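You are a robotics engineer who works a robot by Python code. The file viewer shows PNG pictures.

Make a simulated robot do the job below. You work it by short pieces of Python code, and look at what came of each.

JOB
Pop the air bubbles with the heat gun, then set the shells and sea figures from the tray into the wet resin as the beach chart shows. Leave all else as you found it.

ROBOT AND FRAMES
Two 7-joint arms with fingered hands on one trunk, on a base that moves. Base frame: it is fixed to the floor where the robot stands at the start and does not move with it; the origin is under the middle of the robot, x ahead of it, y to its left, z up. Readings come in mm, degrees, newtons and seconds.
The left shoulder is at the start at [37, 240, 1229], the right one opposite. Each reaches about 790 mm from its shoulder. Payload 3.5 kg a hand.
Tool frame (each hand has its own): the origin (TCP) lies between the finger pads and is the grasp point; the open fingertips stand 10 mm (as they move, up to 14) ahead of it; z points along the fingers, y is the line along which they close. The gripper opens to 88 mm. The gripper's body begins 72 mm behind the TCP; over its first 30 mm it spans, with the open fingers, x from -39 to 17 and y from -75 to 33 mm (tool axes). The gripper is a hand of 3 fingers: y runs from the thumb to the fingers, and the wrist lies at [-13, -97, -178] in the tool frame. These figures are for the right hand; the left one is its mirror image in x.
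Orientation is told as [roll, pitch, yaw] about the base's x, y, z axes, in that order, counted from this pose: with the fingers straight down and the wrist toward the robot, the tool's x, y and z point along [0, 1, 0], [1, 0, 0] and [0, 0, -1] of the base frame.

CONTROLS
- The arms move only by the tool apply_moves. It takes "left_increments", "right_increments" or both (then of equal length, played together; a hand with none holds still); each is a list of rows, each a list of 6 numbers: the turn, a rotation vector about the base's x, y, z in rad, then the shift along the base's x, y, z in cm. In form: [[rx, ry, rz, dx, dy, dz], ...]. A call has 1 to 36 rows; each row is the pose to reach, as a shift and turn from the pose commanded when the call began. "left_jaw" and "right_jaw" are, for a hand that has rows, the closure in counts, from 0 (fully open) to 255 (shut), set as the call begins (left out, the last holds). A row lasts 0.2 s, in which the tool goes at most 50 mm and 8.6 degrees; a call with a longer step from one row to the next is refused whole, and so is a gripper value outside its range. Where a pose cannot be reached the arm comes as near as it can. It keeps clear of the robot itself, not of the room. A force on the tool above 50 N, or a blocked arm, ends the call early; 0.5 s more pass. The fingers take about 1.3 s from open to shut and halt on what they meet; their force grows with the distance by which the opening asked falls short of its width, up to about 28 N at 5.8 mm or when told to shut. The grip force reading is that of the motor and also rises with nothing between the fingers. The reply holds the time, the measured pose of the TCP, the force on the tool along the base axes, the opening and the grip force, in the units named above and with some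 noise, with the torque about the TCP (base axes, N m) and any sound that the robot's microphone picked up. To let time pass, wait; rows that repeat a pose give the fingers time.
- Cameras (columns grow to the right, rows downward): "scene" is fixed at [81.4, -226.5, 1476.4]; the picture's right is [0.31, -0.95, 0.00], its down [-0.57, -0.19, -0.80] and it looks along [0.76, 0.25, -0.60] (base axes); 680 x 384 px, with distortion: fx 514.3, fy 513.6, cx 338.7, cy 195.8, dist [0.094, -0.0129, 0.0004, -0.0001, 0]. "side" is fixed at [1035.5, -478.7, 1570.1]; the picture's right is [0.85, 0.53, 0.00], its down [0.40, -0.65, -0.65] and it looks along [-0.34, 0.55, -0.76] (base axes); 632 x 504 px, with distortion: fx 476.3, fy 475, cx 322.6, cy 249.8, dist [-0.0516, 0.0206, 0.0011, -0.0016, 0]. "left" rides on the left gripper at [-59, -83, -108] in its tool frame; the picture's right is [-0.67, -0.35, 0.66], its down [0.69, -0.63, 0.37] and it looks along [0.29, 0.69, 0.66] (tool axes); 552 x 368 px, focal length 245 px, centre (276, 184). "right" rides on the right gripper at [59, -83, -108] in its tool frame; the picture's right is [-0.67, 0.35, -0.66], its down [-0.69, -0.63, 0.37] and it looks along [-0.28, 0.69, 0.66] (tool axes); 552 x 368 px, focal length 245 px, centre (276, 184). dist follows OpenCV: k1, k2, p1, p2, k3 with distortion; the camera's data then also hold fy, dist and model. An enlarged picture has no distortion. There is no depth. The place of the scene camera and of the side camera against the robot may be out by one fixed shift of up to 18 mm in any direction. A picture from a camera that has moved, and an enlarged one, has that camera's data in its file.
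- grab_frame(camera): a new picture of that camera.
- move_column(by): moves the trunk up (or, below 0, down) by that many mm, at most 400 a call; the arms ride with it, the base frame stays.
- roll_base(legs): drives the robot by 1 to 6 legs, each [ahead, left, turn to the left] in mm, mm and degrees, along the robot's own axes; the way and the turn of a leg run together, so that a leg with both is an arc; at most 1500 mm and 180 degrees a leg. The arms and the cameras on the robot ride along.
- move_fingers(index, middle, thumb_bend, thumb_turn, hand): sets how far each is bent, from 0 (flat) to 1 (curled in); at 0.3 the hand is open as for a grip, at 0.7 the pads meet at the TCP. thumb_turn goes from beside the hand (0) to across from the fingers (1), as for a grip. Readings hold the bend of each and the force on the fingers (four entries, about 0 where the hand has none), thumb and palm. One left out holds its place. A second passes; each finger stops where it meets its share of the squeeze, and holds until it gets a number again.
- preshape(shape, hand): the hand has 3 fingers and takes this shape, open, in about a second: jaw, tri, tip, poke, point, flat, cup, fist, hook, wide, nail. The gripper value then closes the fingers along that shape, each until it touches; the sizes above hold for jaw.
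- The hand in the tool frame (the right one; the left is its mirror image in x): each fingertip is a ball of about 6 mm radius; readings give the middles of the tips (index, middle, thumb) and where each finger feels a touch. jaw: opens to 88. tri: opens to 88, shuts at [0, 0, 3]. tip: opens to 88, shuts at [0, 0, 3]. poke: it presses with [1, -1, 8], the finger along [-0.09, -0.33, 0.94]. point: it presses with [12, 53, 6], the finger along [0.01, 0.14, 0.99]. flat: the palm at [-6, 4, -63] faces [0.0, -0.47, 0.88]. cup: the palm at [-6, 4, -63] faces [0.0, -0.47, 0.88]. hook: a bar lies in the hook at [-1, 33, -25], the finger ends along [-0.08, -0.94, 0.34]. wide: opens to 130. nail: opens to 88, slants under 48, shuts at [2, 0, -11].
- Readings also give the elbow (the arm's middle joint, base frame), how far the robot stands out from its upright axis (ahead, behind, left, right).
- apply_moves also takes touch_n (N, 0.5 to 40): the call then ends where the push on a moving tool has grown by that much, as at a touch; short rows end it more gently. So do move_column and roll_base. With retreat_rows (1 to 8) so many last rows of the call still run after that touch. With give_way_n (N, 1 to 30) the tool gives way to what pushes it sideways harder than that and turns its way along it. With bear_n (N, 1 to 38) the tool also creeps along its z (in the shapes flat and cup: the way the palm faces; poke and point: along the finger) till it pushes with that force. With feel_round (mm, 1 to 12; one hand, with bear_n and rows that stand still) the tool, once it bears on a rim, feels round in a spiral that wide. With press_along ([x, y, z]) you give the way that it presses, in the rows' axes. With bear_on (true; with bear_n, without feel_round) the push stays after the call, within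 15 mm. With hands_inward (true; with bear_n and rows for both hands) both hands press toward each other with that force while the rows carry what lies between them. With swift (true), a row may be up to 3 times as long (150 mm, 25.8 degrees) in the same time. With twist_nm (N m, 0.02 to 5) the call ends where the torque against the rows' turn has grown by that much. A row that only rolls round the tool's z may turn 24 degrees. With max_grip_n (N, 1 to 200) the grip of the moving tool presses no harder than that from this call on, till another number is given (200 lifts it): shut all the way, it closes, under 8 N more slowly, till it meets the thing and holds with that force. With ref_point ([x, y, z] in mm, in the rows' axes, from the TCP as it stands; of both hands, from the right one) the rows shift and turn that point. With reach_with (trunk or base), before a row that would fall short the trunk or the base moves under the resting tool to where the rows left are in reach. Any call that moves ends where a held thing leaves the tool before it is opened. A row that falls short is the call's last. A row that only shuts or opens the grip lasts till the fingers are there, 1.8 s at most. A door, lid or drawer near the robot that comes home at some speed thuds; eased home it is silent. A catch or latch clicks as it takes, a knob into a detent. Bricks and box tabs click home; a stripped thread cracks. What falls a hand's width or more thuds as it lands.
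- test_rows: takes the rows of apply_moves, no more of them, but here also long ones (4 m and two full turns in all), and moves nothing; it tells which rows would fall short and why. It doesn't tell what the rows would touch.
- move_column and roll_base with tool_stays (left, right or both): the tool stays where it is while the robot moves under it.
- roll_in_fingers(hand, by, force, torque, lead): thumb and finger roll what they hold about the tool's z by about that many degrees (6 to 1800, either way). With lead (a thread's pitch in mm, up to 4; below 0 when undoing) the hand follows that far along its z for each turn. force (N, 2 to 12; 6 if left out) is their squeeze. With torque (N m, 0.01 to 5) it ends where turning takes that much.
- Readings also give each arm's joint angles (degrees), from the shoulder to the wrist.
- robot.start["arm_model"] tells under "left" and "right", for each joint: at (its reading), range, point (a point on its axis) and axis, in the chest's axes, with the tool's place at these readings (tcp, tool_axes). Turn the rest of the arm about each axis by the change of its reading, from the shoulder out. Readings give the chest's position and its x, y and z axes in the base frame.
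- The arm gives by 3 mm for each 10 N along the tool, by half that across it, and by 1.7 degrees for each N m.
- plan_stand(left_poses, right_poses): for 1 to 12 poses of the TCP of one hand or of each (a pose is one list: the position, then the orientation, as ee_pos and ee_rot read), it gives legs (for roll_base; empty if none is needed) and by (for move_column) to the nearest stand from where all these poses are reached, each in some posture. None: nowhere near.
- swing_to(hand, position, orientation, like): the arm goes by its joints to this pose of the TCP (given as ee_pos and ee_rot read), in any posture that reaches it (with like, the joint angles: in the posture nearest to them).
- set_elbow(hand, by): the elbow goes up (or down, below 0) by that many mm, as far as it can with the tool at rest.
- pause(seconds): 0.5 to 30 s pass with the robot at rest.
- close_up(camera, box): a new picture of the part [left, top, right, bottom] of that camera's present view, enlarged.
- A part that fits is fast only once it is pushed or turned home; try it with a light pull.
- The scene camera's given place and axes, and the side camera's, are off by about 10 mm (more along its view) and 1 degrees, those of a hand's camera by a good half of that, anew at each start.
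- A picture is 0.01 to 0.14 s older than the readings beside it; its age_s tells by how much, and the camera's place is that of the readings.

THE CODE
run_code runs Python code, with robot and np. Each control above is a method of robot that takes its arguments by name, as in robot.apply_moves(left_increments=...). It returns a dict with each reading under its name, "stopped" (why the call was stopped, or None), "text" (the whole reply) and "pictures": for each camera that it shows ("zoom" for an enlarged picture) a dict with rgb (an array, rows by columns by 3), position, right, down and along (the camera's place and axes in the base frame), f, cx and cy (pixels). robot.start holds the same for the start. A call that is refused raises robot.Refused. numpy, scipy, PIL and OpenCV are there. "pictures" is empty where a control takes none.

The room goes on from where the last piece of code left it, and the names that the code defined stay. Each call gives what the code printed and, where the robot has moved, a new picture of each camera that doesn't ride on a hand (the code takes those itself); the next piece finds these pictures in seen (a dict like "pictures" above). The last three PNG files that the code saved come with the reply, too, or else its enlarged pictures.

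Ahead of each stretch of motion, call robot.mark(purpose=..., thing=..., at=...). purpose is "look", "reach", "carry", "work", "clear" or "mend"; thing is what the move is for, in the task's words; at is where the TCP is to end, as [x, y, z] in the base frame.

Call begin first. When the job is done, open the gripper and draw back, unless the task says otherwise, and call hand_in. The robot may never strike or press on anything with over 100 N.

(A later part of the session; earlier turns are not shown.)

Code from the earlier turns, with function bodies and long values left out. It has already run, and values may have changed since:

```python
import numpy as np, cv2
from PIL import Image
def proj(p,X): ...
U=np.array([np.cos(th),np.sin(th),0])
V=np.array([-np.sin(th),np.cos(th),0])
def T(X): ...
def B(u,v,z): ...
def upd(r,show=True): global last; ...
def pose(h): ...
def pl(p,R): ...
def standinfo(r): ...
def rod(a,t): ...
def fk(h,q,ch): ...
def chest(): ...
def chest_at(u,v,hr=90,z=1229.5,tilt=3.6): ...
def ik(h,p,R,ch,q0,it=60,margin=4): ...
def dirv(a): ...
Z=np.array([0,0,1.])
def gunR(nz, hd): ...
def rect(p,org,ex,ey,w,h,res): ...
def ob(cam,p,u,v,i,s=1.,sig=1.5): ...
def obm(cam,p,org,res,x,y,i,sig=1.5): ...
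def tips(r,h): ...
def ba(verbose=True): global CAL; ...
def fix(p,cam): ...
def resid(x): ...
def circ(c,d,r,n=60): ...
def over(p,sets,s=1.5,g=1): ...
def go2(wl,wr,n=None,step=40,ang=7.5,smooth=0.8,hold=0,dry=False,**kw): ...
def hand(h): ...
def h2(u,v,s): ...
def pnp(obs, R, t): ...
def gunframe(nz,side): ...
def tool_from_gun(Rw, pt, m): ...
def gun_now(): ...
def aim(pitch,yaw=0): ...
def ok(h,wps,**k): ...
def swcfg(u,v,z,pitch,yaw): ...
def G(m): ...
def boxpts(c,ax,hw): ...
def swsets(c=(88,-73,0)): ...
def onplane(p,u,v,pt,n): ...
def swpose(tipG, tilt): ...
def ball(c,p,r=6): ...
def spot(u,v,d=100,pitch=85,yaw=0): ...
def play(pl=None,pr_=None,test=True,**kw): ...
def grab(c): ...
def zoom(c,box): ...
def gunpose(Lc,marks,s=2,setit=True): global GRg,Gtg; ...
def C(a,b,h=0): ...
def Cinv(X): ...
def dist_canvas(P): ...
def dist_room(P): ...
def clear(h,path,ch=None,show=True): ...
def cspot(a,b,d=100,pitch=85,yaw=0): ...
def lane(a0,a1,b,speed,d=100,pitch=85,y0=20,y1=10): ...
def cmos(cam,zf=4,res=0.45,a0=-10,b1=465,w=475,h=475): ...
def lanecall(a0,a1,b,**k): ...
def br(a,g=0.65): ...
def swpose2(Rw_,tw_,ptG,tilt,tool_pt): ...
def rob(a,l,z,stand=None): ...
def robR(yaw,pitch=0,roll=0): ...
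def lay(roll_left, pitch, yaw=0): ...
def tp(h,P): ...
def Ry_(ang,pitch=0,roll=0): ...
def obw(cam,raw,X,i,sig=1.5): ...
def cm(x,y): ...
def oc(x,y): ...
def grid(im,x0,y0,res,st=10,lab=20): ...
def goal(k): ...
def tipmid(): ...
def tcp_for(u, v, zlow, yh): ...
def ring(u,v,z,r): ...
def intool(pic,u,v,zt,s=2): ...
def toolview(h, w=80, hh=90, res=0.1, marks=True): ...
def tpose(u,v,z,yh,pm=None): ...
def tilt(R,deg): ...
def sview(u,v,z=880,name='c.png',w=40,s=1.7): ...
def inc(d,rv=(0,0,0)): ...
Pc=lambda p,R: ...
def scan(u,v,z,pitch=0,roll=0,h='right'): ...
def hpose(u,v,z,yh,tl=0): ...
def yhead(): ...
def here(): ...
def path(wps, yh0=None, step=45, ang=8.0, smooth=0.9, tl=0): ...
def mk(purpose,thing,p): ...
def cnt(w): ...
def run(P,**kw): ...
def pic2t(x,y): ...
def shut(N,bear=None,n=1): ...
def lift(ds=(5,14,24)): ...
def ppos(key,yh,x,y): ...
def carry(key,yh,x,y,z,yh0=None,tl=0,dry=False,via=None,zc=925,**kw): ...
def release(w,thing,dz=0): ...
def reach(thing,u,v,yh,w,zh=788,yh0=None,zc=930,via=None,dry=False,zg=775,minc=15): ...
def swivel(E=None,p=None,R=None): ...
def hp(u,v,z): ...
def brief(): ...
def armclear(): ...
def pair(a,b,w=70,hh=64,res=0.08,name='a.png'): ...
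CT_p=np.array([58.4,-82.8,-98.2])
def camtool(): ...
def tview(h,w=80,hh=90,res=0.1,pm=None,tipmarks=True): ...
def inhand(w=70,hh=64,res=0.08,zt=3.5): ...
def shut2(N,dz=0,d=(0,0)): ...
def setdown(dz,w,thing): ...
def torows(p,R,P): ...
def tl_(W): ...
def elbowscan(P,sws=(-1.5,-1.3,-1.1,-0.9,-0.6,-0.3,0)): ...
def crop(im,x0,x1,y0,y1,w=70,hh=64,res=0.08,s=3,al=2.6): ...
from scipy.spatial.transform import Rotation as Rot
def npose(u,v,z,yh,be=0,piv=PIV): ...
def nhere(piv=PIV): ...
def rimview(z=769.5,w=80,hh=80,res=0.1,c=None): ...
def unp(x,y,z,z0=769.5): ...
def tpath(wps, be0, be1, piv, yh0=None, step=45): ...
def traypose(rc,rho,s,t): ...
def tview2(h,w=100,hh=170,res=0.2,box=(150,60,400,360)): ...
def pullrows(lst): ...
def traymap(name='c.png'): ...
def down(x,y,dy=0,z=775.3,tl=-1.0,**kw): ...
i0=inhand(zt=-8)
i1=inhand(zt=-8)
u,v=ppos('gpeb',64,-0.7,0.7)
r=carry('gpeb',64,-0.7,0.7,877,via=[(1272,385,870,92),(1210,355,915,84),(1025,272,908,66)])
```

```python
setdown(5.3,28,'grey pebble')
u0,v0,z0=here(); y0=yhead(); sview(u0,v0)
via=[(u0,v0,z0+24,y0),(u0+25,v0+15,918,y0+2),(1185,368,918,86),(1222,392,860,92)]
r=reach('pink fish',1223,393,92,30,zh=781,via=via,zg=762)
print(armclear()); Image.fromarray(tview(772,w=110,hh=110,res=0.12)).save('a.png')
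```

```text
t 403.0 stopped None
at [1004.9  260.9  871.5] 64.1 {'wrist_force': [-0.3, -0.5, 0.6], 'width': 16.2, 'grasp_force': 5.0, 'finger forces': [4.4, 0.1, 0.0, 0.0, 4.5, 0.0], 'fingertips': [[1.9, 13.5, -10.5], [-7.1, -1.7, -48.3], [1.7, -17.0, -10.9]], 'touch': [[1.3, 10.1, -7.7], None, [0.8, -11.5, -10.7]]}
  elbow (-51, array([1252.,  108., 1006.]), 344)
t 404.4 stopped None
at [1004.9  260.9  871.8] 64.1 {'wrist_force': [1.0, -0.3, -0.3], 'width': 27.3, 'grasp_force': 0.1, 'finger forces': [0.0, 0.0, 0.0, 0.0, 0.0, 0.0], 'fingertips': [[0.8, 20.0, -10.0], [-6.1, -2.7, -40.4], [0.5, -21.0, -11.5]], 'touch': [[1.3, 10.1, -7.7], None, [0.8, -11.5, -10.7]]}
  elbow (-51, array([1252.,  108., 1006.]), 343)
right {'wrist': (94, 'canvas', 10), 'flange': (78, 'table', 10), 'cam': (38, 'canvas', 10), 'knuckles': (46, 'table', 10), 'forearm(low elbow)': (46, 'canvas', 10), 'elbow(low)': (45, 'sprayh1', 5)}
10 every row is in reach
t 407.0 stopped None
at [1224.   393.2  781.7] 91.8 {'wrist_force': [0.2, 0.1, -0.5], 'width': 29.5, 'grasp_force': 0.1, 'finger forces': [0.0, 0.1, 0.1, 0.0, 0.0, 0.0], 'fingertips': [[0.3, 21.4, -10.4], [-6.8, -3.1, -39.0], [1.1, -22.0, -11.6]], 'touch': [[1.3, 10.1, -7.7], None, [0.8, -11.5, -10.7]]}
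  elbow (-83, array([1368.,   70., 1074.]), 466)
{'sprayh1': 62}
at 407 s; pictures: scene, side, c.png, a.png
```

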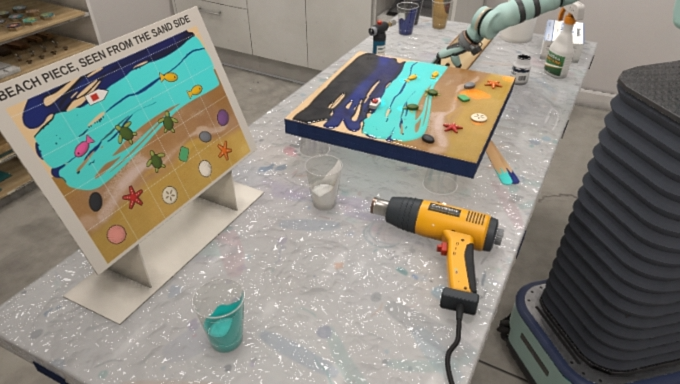

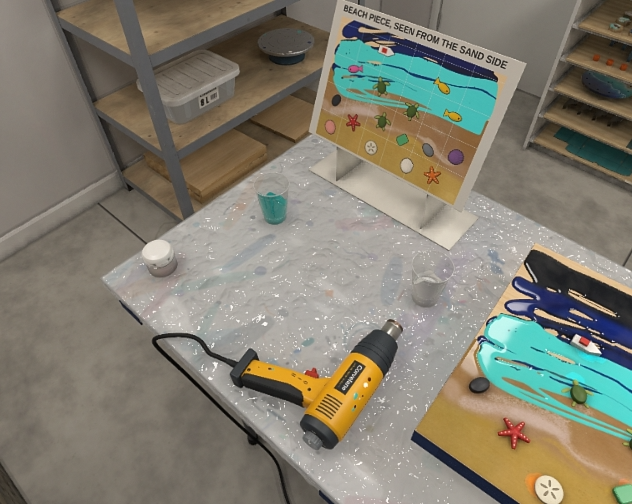

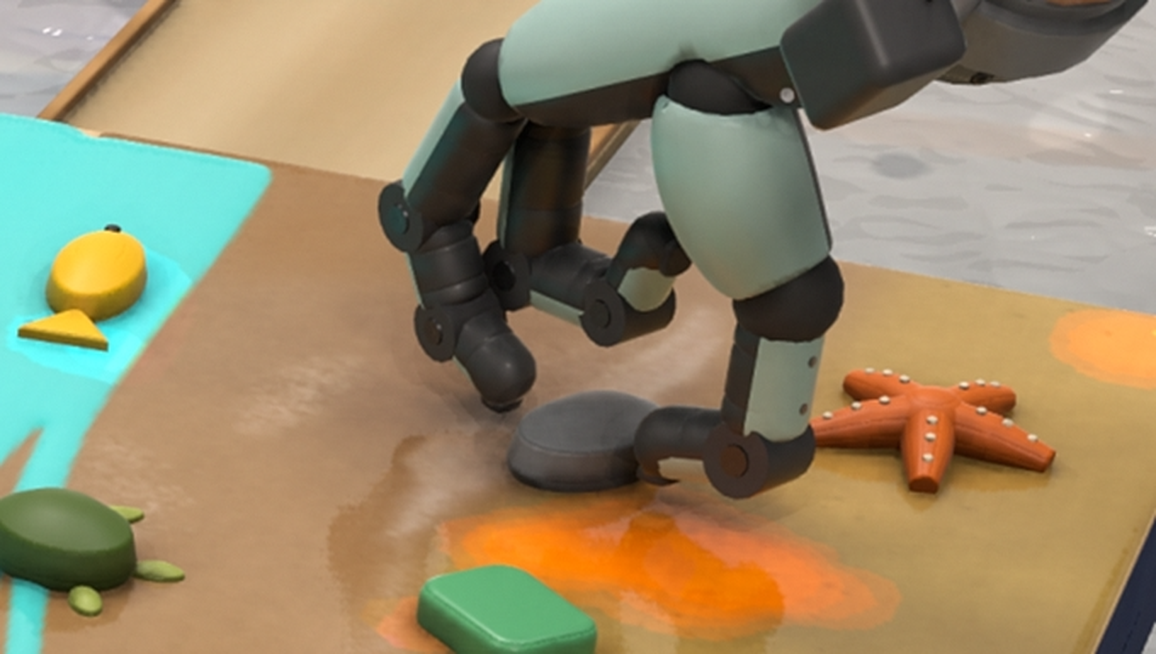

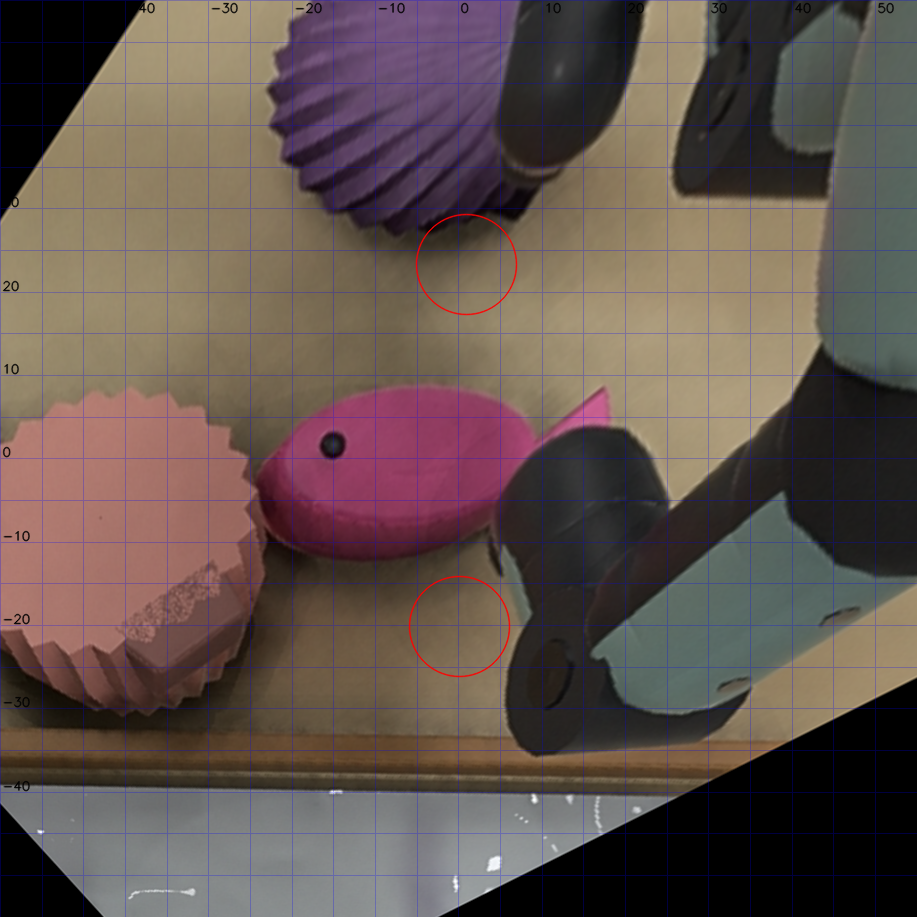

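```python
down(-6.0,-2.8,5,z=762.0,tl=0,right_jaw=cnt(26))
shut(5,bear=2.5)
i0=inhand(zt=-8)
mk('carry','pink fish',pose('right')[0]+Z*20)
r=upd(robot.apply_moves(right_increments=[inc(Z*4+U*1.5),inc(Z*12+U*3),inc(Z*20+U*3)])); brief()
i1=inhand(zt=-8); pair(i0,i1)
```

```text
t 408.2 stopped None
at [1217.5  390.   762.3] 97.0 {'wrist_force': [0.1, 0.1, 1.5], 'width': 26.1, 'grasp_force': 0.0, 'finger forces': [0.2, 0.1, 0.0, 0.1, 1.2, 0.0], 'fingertips': [[0.9, 19.6, -9.9], [-6.8, -3.1, -39.0], [1.0, -19.0, -11.8]], 'touch': [None, None, [0.3, -30.7, -8.2]]}
  elbow (-86, array([1369.,   74., 1070.]), 477)
t 409.3 stopped None
at [1217.1  389.5  761.8] 97.1 {'wrist_force': [-1.0, -0.3, 0.4], 'width': 14.4, 'grasp_force': 5.0, 'finger forces': [2.9, 0.0, 0.0, 0.1, 3.1, 0.1], 'fingertips': [[2.4, 11.5, -10.7], [-7.1, -3.4, -41.5], [3.6, -14.1, -11.7]], 'touch': [[1.2, 7.2, -8.8], None, [1.7, -10.2, -10.7]]}
  elbow (-84, array([1364.,   69., 1066.]), 476)
t 410.3 stopped None
at [1220.9  389.9  780.8] 97.0 {'wrist_force': [0.6, -0.3, 0.5], 'width': 12.5, 'grasp_force': 5.3, 'finger forces': [4.3, 0.1, 0.0, 0.0, 4.4, 0.0], 'fingertips': [[1.8, 10.9, -9.7], [-6.7, -3.3, -46.5], [1.6, -14.0, -12.3]], 'touch': [[0.8, 7.6, -7.4], None, [0.9, -9.6, -10.1]]}
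  elbow (-88, array([1377.,   72., 1083.]), 466)
at 410 s; pictures: scene, side, a.png
```

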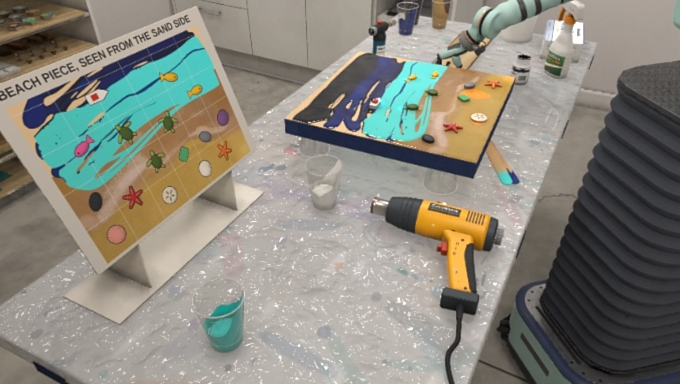

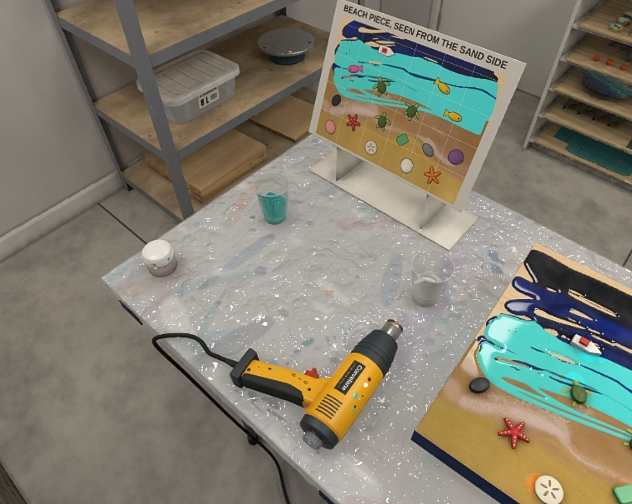

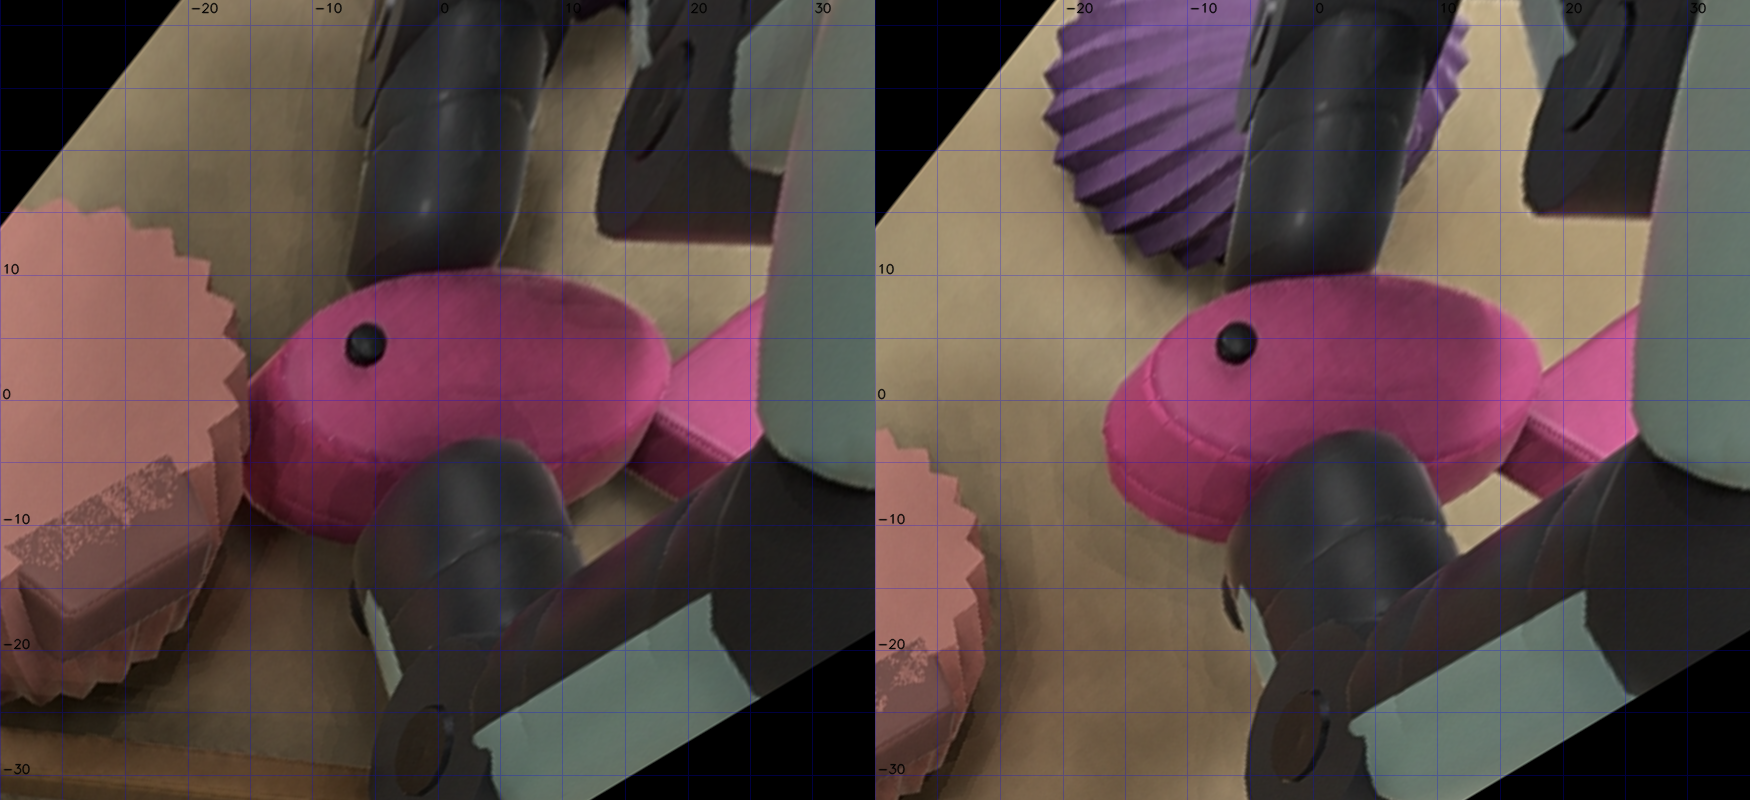

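```python
u,v=ppos('pfish',114,2.5,0)
mk('carry','pink fish',hpose(u,v,869,114)[0])
r=carry('pfish',114,2.5,0,876,via=[(1222,388,865,98),(1195,384,918,100),(750,357,912,113)])
if r:
    i2=inhand(zt=-8); pair(i1,i2); sview(u,v); print(armclear())
```

```text
right {'wrist': (123, 'canvas', 0), 'flange': (81, 'canvas', 17), 'cam': (57, 'canvas', 0), 'knuckles': (49, 'canvas', 17), 'forearm(low elbow)': (56, 'sprayh1', 3), 'elbow(low)': (44, 'sprayh1', 3)}
18 every row is in reach
t 414.9 stopped None
at [724.3 352.4 878.2] 114.0 {'wrist_force': [-0.1, 0.5, -0.1], 'width': 11.0, 'grasp_force': 4.8, 'finger forces': [3.5, 0.0, 0.0, 0.1, 3.6, 0.1], 'fingertips': [[3.1, 9.9, -11.0], [-7.1, -2.5, -48.1], [2.2, -15.2, -11.0]], 'touch': [[0.4, 5.3, -8.4], None, [1.9, -9.2, -10.2]]}
  elbow (-53, array([1044.,  171., 1065.]), 531)
{}
at 415 s; pictures: scene, side, a.png, c.png
```

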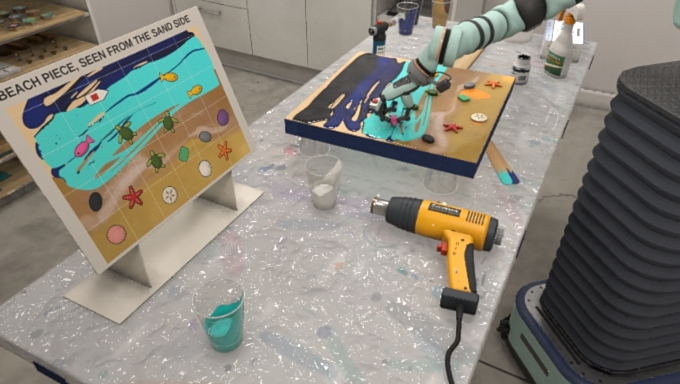

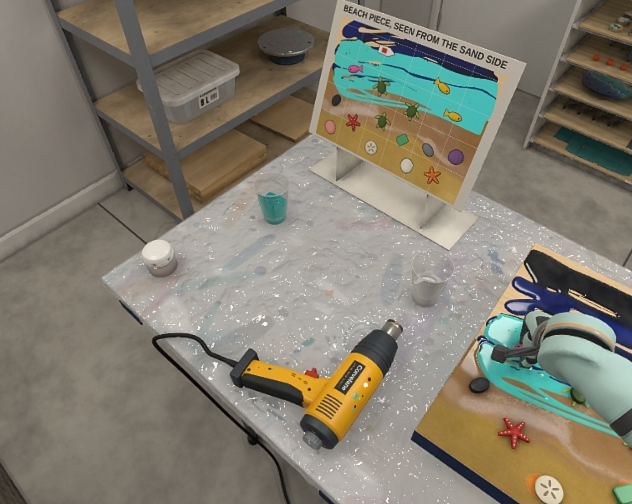

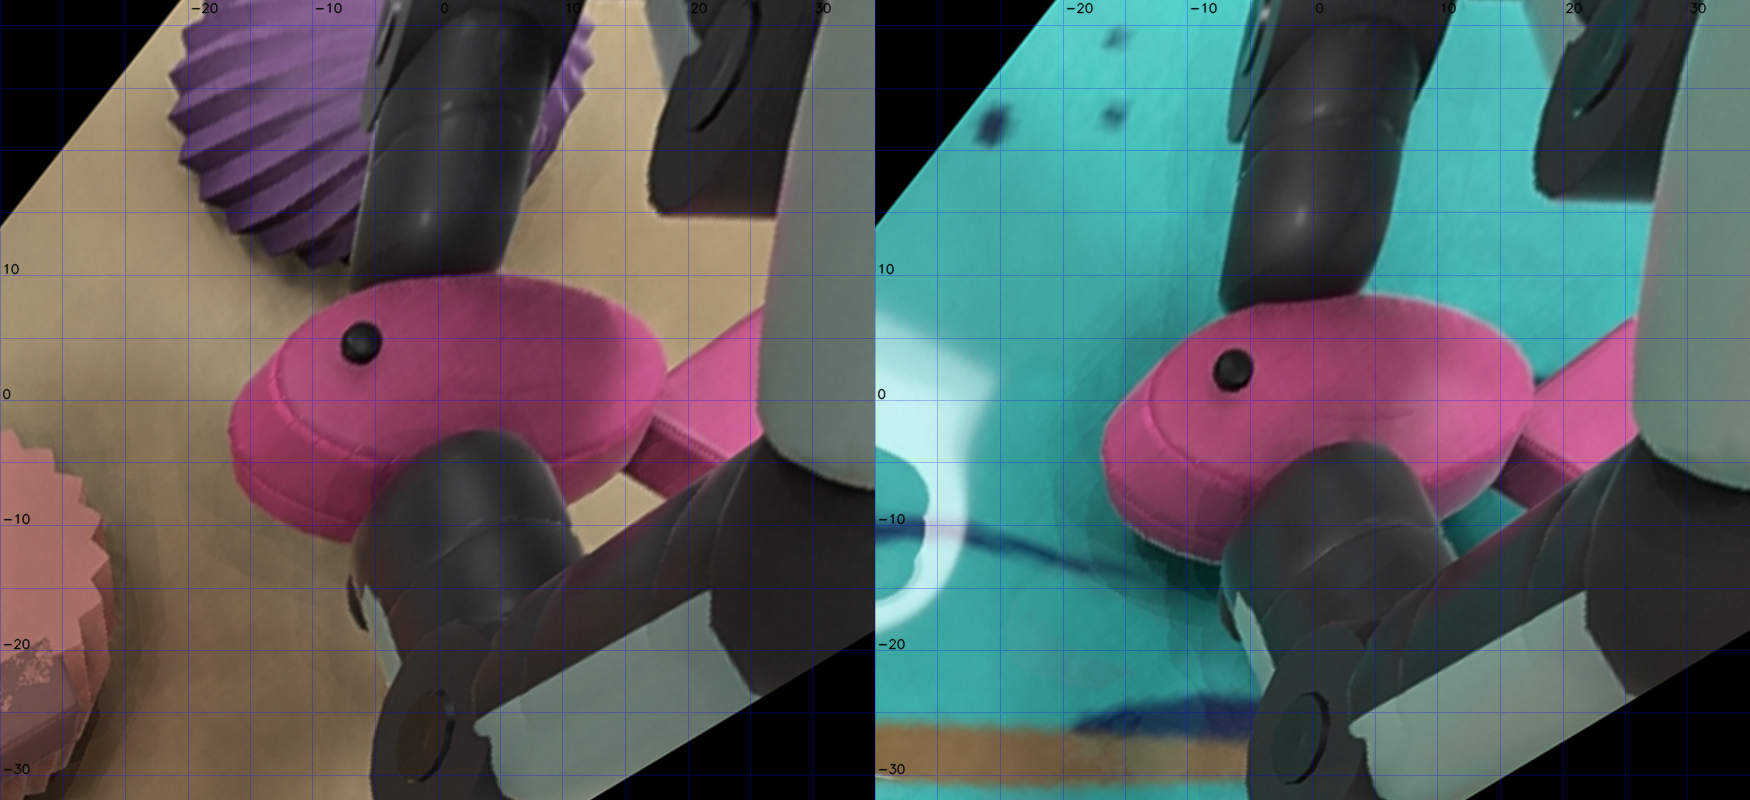

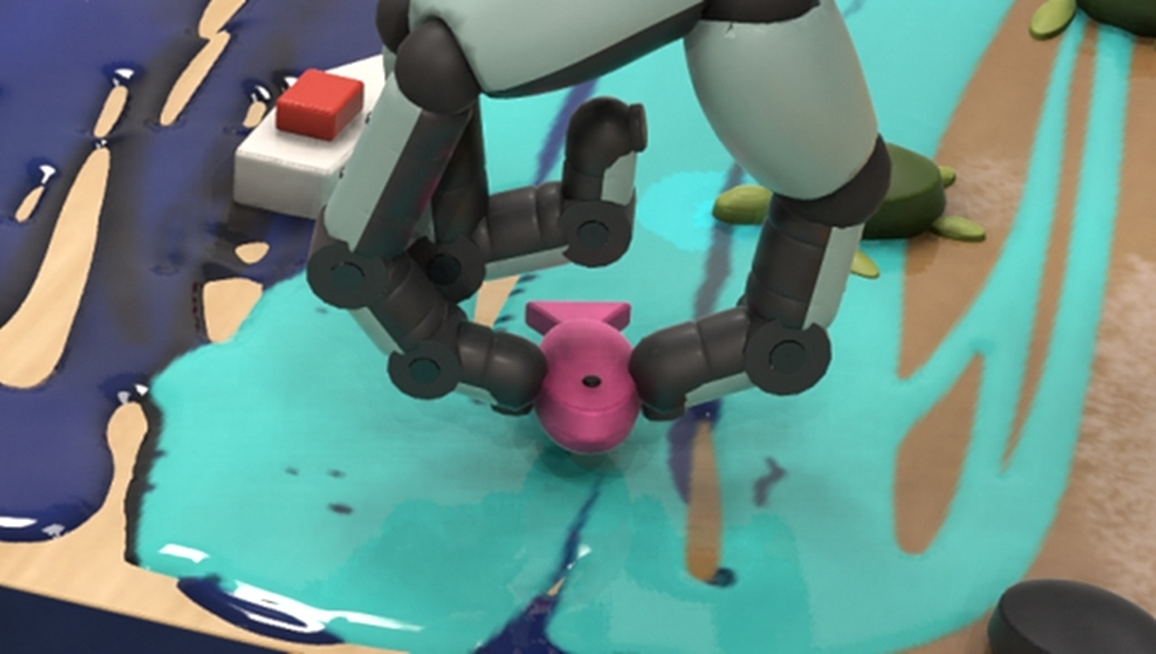

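```python
iP=i0.copy()
setdown(7.2,24,'pink fish')
u0,v0,z0=here(); sview(u0,v0)
BC=np.array([0.5,-0.8,3.0])   # midpoint of the two ball centres, tip shape
def rpose(u,v,z,yh,ro=0,piv=BC):
    # ro>0: the top of the hand leans toward the camera side (+x of the tool)
    R=Ry_(yh); R=Rot.from_rotvec(-R[:,1]*np.radians(ro)).as_matrix()@R
    return B(u,v,z)-R@piv,R
p,R=rpose(1181,382,776,44,-45); print(T(p+R@np.array([-13,-97,-178])),T(p+R@CT_p))
pre=[hpose(u0,v0,920,114),hpose(1000,360,930,90),hpose(1230,360,925,60)]
for ro in (-30,-40,-50,-60):
    P=[rpose(1220,345,840,46,ro*0.9),rpose(1181,382,800,44,ro),rpose(1181,382,776,44,ro)]
    print(ro,tp('right',pre+P)); clear('right',P)
for yh in (90,110,135):
  for ro in (35,45):
    P=[rpose(1230,400,810,60,-10),rpose(1300,420,800,yh,ro),rpose(1300,420,783,yh,ro)]
    print(yh,ro,tp('right',pre+P)); clear('right',P[1:])
```

```text
t 415.6 stopped None
at [723.9 351.9 870.5] 114.2 {'wrist_force': [-0.1, 0.8, 0.0], 'width': 11.0, 'grasp_force': 4.5, 'finger forces': [3.6, 0.0, 0.0, 0.0, 3.5, 0.1], 'fingertips': [[3.1, 9.9, -11.0], [-7.1, -2.5, -48.1], [2.2, -15.2, -11.0]], 'touch': [[0.8, 5.7, -7.8], None, [1.8, -9.8, -9.3]]}
  elbow (-53, array([1045.,  167., 1065.]), 534)
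t 417.0 stopped None
at [724.  351.9 870.6] 114.2 {'wrist_force': [0.1, -0.2, -0.6], 'width': 23.7, 'grasp_force': 0.1, 'finger forces': [0.1, 0.0, 0.0, 0.1, 0.0, 0.0], 'fingertips': [[2.4, 17.6, -10.3], [-7.7, -2.9, -39.8], [2.9, -19.5, -10.6]], 'touch': [[0.8, 5.7, -7.8], None, [1.8, -9.8, -9.3]]}
  elbow (-53, array([1045.,  167., 1065.]), 534)
[1207.6  216.3  894.4] [1143.4  302.9  888.5]
-30 every row is in reach
right {'wrist': (35, 'canvas', 2), 'flange': (34, 'canvas', 2), 'cam': (17, 'canvas', 2), 'knuckles': (54, 'table', 2), 'forearm(low elbow)': (23, 'canvas', 2), 'elbow(low)': (73, 'sprayh1', 1)}
-40 every row is in reach
right {'wrist': (38, 'canvas', 2), 'flange': (44, 'canvas', 2), 'cam': (22, 'canvas', 2), 'knuckles': (47, 'table', 2), 'forearm(low elbow)': (16, 'canvas', 2), 'elbow(low)': (88, 'sprayh1', 1)}
-50 every row is in reach
right {'wrist': (45, 'canvas', 2), 'flange': (41, 'table', 2), 'cam': (28, 'canvas', 2), 'knuckles': (39, 'table', 2), 'forearm(low elbow)': (13, 'canvas', 2), 'elbow(low)': (103, 'sprayh1', 1)}
-60 every row is in reach
right {'wrist': (41, 'navy', 2), 'flange': (23, 'table', 2), 'cam': (36, 'canvas', 2), 'knuckles': (30, 'table', 2), 'forearm(low elbow)': (16, 'canvas', 2), 'elbow(low)': (116, 'sprayh1', 1)}
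90 35 every row is in reach
right {'wrist': (66, 'canvas', 1), 'flange': (88, 'table', 1), 'cam': (57, 'canvas', 1), 'knuckles': (59, 'table', 1), 'forearm(low elbow)': (39, 'canvas', 1), 'elbow(low)': (67, 'sprayh1', 0)}
90 45 every row is in reach
right {'wrist': (35, 'canvas', 1), 'flange': (74, 'canvas', 1), 'cam': (43, 'table', 1), 'knuckles': (51, 'table', 1), 'forearm(low elbow)': (25, 'canvas', 1), 'elbow(low)': (78, 'sprayh1', 0)}
110 35 every row is in reach
right {'wrist': (98, 'canvas', 1), 'flange': (88, 'table', 1), 'cam': (64, 'table', 1), 'knuckles': (59, 'table', 1), 'forearm(low elbow)': (47, 'canvas', 1), 'elbow(low)': (61, 'sprayh1', 0)}
110 45 every row is in reach
right {'wrist': (68, 'canvas', 1), 'flange': (76, 'table', 1), 'cam': (43, 'table', 1), 'knuckles': (51, 'table', 1), 'forearm(low elbow)': (32, 'canvas', 1), 'elbow(low)': (67, 'sprayh1', 0)}
135 35 every row is in reach
right {'wrist': (69, 'navy', 1), 'flange': (87, 'navy', 1), 'cam': (58, 'navy', 1), 'knuckles': (59, 'table', 1), 'forearm(low elbow)': (56, 'sprayh1', 0), 'elbow(low)': (63, 'sprayh1', 0)}
135 45 every row is in reach
right {'wrist': (51, 'navy', 1), 'flange': (76, 'table', 1), 'cam': (43, 'table', 1), 'knuckles': (51, 'table', 1), 'forearm(low elbow)': (48, 'canvas', 1), 'elbow(low)': (74, 'sprayh1', 0)}
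at 417 s; pictures: scene, side, c.png
```

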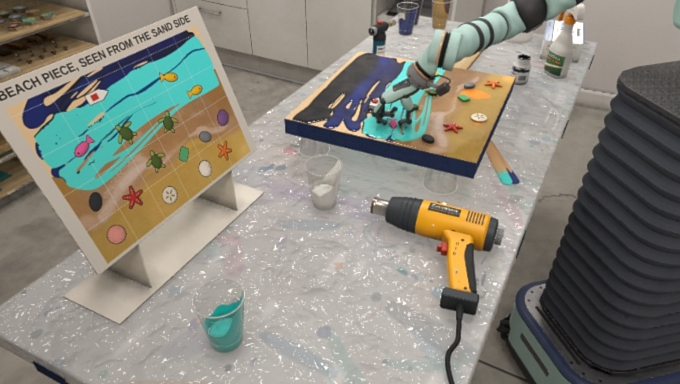

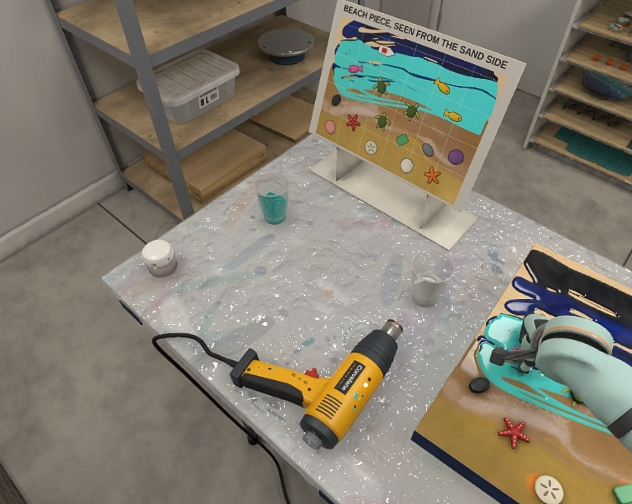

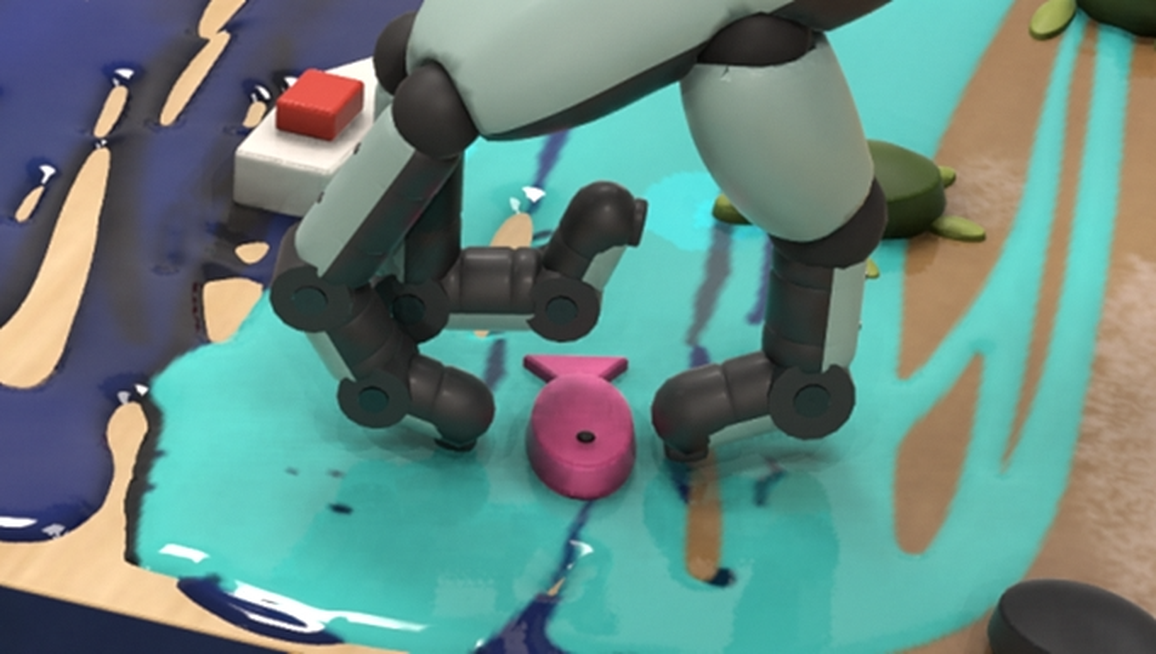

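```python
def gpose(u,v,z,yh,ro=0,be=0,piv=BC):
    R=Ry_(yh); R=Rot.from_rotvec(R[:,0]*np.radians(be)).as_matrix()@R
    R=Rot.from_rotvec(-R[:,1]*np.radians(ro)).as_matrix()@R
    return B(u,v,z)-R@piv,R
def gpath(w0,wps,piv=BC,step=45,ang=7.6):
    W=np.array([w0]+list(wps),float); d=np.diff(W,axis=0)
    c=np.r_[0,np.cumsum(np.maximum(np.maximum(np.linalg.norm(d[:,:3],axis=1)/step,np.linalg.norm(d[:,3:],axis=1)/ang),1e-3))]; tot=c[-1]
    n=max(1,int(np.ceil(tot+(1.2 if tot>2 else 0)))); w=np.ones(n)
    if n>=4: w[0]=0.5; w[-1]=0.3
    f=lambda t: np.array([np.interp(t,c,W[:,k]) for k in range(6)]); out=[]
    for t in np.cumsum(w)/w.sum()*tot:
        h=max(0,min(0.9,t,tot-t)); out.append(gpose(*np.mean([f(t+e*h) for e in np.linspace(-1,1,9)],0),piv=piv))
    return out
u0,v0,z0=nhere(BC); y0=yhead()
P=gpath((u0,v0,z0,y0,0,0),[(u0,v0,z0+24,y0,0,0),(u0+30,v0+2,918,y0-1,0,0),(1170,378,922,96,-22,4),(1215,382,850,92,-32,8)])
c=clear('right',P+[gpose(1190,382,800,92,-55,14),gpose(1181,382,776,92,-55,14)]); print(len(P),tp('right',P+[gpose(1190,382,800,92,-55,14),gpose(1181,382,776,92,-55,14),gpose(1240,400,800,92,0,0),gpose(1325,415,784,96,50,0)]))
clear('right',[gpose(1325,415,784,96,50,0)])
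```

```text
right {'wrist': (52, 'navy', 15), 'flange': (45, 'table', 15), 'cam': (112, 'canvas', 0), 'knuckles': (29, 'table', 15), 'forearm(low elbow)': (32, 'navy', 15), 'elbow(low)': (46, 'sprayh1', 10)}
14 every row is in reach
right {'wrist': (50, 'canvas', 0), 'flange': (70, 'table', 0), 'cam': (33, 'table', 0), 'knuckles': (48, 'table', 0), 'forearm(low elbow)': (25, 'canvas', 0), 'elbow(low)': (77, 'sprayh1', 0)}
at 417 s; pictures: scene, side
```

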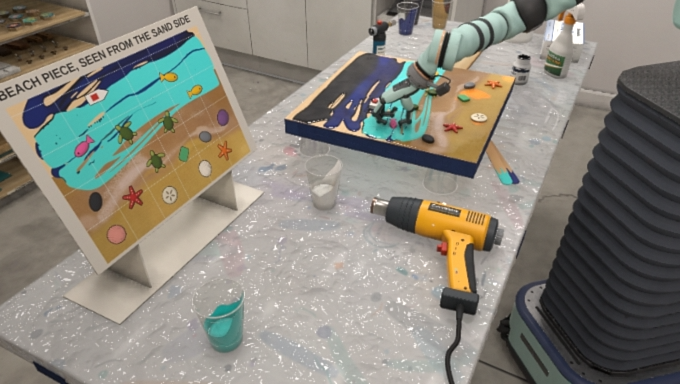

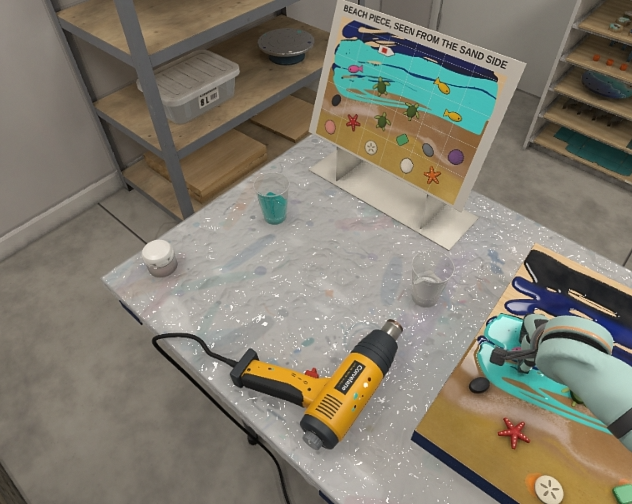

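```python
mk('mend','pink shell',gpose(1181,382,776,92,-55,12)[0])
run(P); print(armclear())
r=upd(robot.preshape(shape='tip',hand='right')); brief()
def camfix(z):
    # the same picture with its place tied to the arm's own reading of the tool
    R=camtool()[1]; pr=np.array(z['position'])-R@CT_p; z=dict(z); z['position']=np.array(z['position'])+(pose('right')[0]-pr); return z
def zoomat(u,v,z,w=32):
    f=grab('right'); uv=proj(f,np.array([B(u,v,z)]))[0]; return camfix(zoom('right',[uv[0]-w*1.5,uv[1]-w,uv[0]+w*1.5,uv[1]+w]))
va=zoomat(1181,382,776,31)
P=gpath((1215,382,850,92,-32,8),[(1196,382,808,92,-52,10),(1190,382,798,92,-55,10)])
run(P,right_jaw=cnt(48)); print(armclear())
vb=zoomat(1181,382,776,40)
def top(z,h=776,w=70,res=0.09,c=(1181,382),al=1.6): return grid(cv2.convertScaleAbs(rect(z,B(c[0]-w/2,c[1]+w/2,h),U,-V,w,w,res),alpha=al),c[0]-w/2,c[1]+w/2,res,st=5,lab=10)
Image.fromarray(np.hstack([top(va),top(vb)])).save('a.png'); print(T(va['position']),T(vb['position']))
```

```text
t 420.4 stopped None
at [1218.   380.   851.8] 91.9 {'wrist_force': [-0.7, 0.1, 0.0], 'width': 23.8, 'grasp_force': 0.1, 'finger forces': [0.1, 0.0, 0.2, 0.2, 0.1, 0.1], 'fingertips': [[2.4, 17.6, -10.3], [-7.7, -2.9, -39.8], [2.9, -19.5, -10.6]], 'touch': [[0.8, 5.7, -7.8], None, [1.8, -9.8, -9.3]]}
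  elbow (-84, array([1402.,   46., 1097.]), 474)
{'sprayh1': 57, 'sprayh2': 64}
t 421.3 stopped None
at [1216.7  379.8  852.1] 91.9 {'wrist_force': [0.0, 0.9, 0.0], 'width': 78.4, 'grasp_force': 0.1, 'finger forces': [0.1, 0.1, 0.1, 0.1, 0.0, 0.1], 'fingertips': [[0.5, 48.3, 2.1], [-7.7, -2.9, -39.8], [1.6, -49.1, 1.7]], 'touch': [[0.8, 5.7, -7.8], None, [1.8, -9.8, -9.3]]}
  elbow (-83, array([1400.,   47., 1095.]), 473)
t 426.3 stopped None
at [1190.4  381.4  801.6] 92.0 {'wrist_force': [0.7, -0.1, 0.0], 'width': 46.6, 'grasp_force': 0.1, 'finger forces': [0.0, 0.0, 0.0, 0.0, 0.1, 0.1], 'fingertips': [[0.2, 29.5, 3.4], [-7.2, -3.4, -39.0], [0.3, -30.2, 2.9]], 'touch': [[0.8, 5.7, -7.8], None, [1.8, -9.8, -9.3]]}
  elbow (-64, array([1338.,   47., 1019.]), 536)
{'navy': 47, 'sprayh1': 46, 'sprayh2': 63}
[1222.5  315.9  975.3] [1240.2  321.5  916.6]
at 426 s; pictures: scene, side, a.png
```

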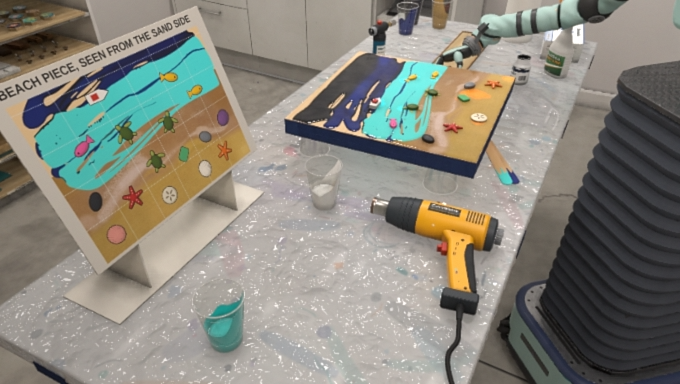

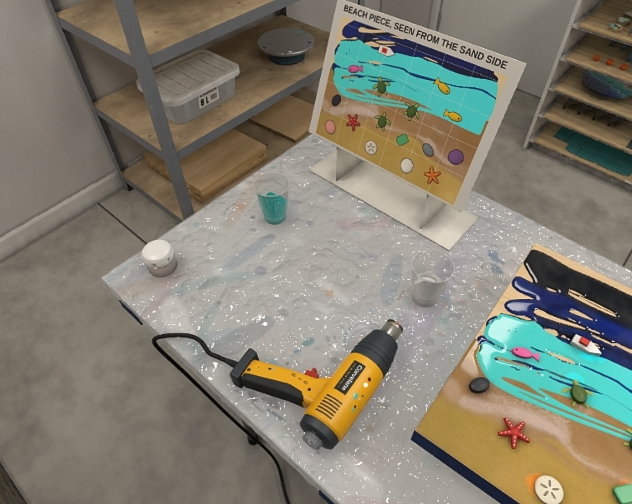

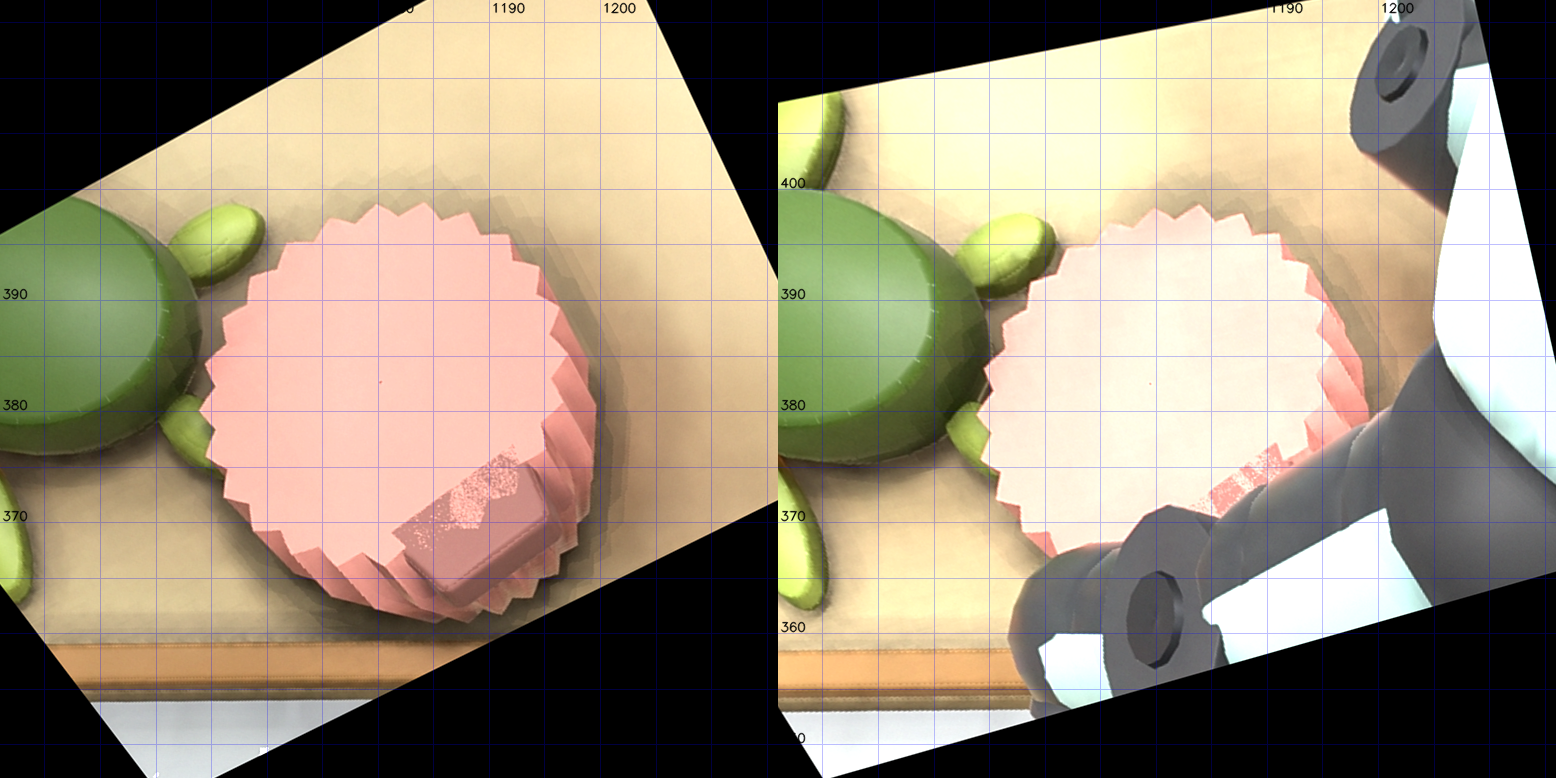

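```python
BC=np.array([0.4,-0.5,3.0])
P=[gpose(u,v,z,92,-55,10,piv=BC) for u,v,z in ((1186,382,793),(1181.5,382,785),(1180.5,382,779.5),(1180.5,382,778))]
run(P,right_jaw=cnt(43)); print(nhere(BC),armclear())
ia=inhand(zt=3)
shut(1.3,n=2); print(nhere(BC))
i0=inhand(zt=3); pair(ia,i0)
```

```text
t 427.3 stopped None
at [1181.5  381.7  781.5] 91.9 {'wrist_force': [0.1, -0.2, 0.6], 'width': 42.1, 'grasp_force': 0.0, 'finger forces': [0.0, 0.1, 0.1, 0.0, 0.0, 0.0], 'fingertips': [[0.6, 26.8, 3.3], [-6.8, -2.9, -40.0], [0.2, -28.1, 3.0]], 'touch': [[0.8, 5.7, -7.8], None, [1.8, -9.8, -9.3]]}
  elbow (-61, array([1320.,   50., 1013.]), 545)
[1179.9  383.   778.2] {'navy': 32, 'sprayh1': 61}
t 428.6 stopped None
at [1181.7  381.7  781.9] 91.9 {'wrist_force': [0.1, 0.4, -0.2], 'width': 29.7, 'grasp_force': 1.6, 'finger forces': [1.2, 0.1, 0.0, 0.0, 1.1, 0.0], 'fingertips': [[-0.5, 20.9, 2.6], [-6.7, -2.8, -42.5], [0.0, -22.8, 2.9]], 'touch': [[-2.9, 18.5, 4.4], None, [-3.2, -18.5, 2.5]]}
  elbow (-60, array([1322.,   48., 1009.]), 545)
[1180.1  383.   778.6]
at 429 s; pictures: scene, side, a.png
```

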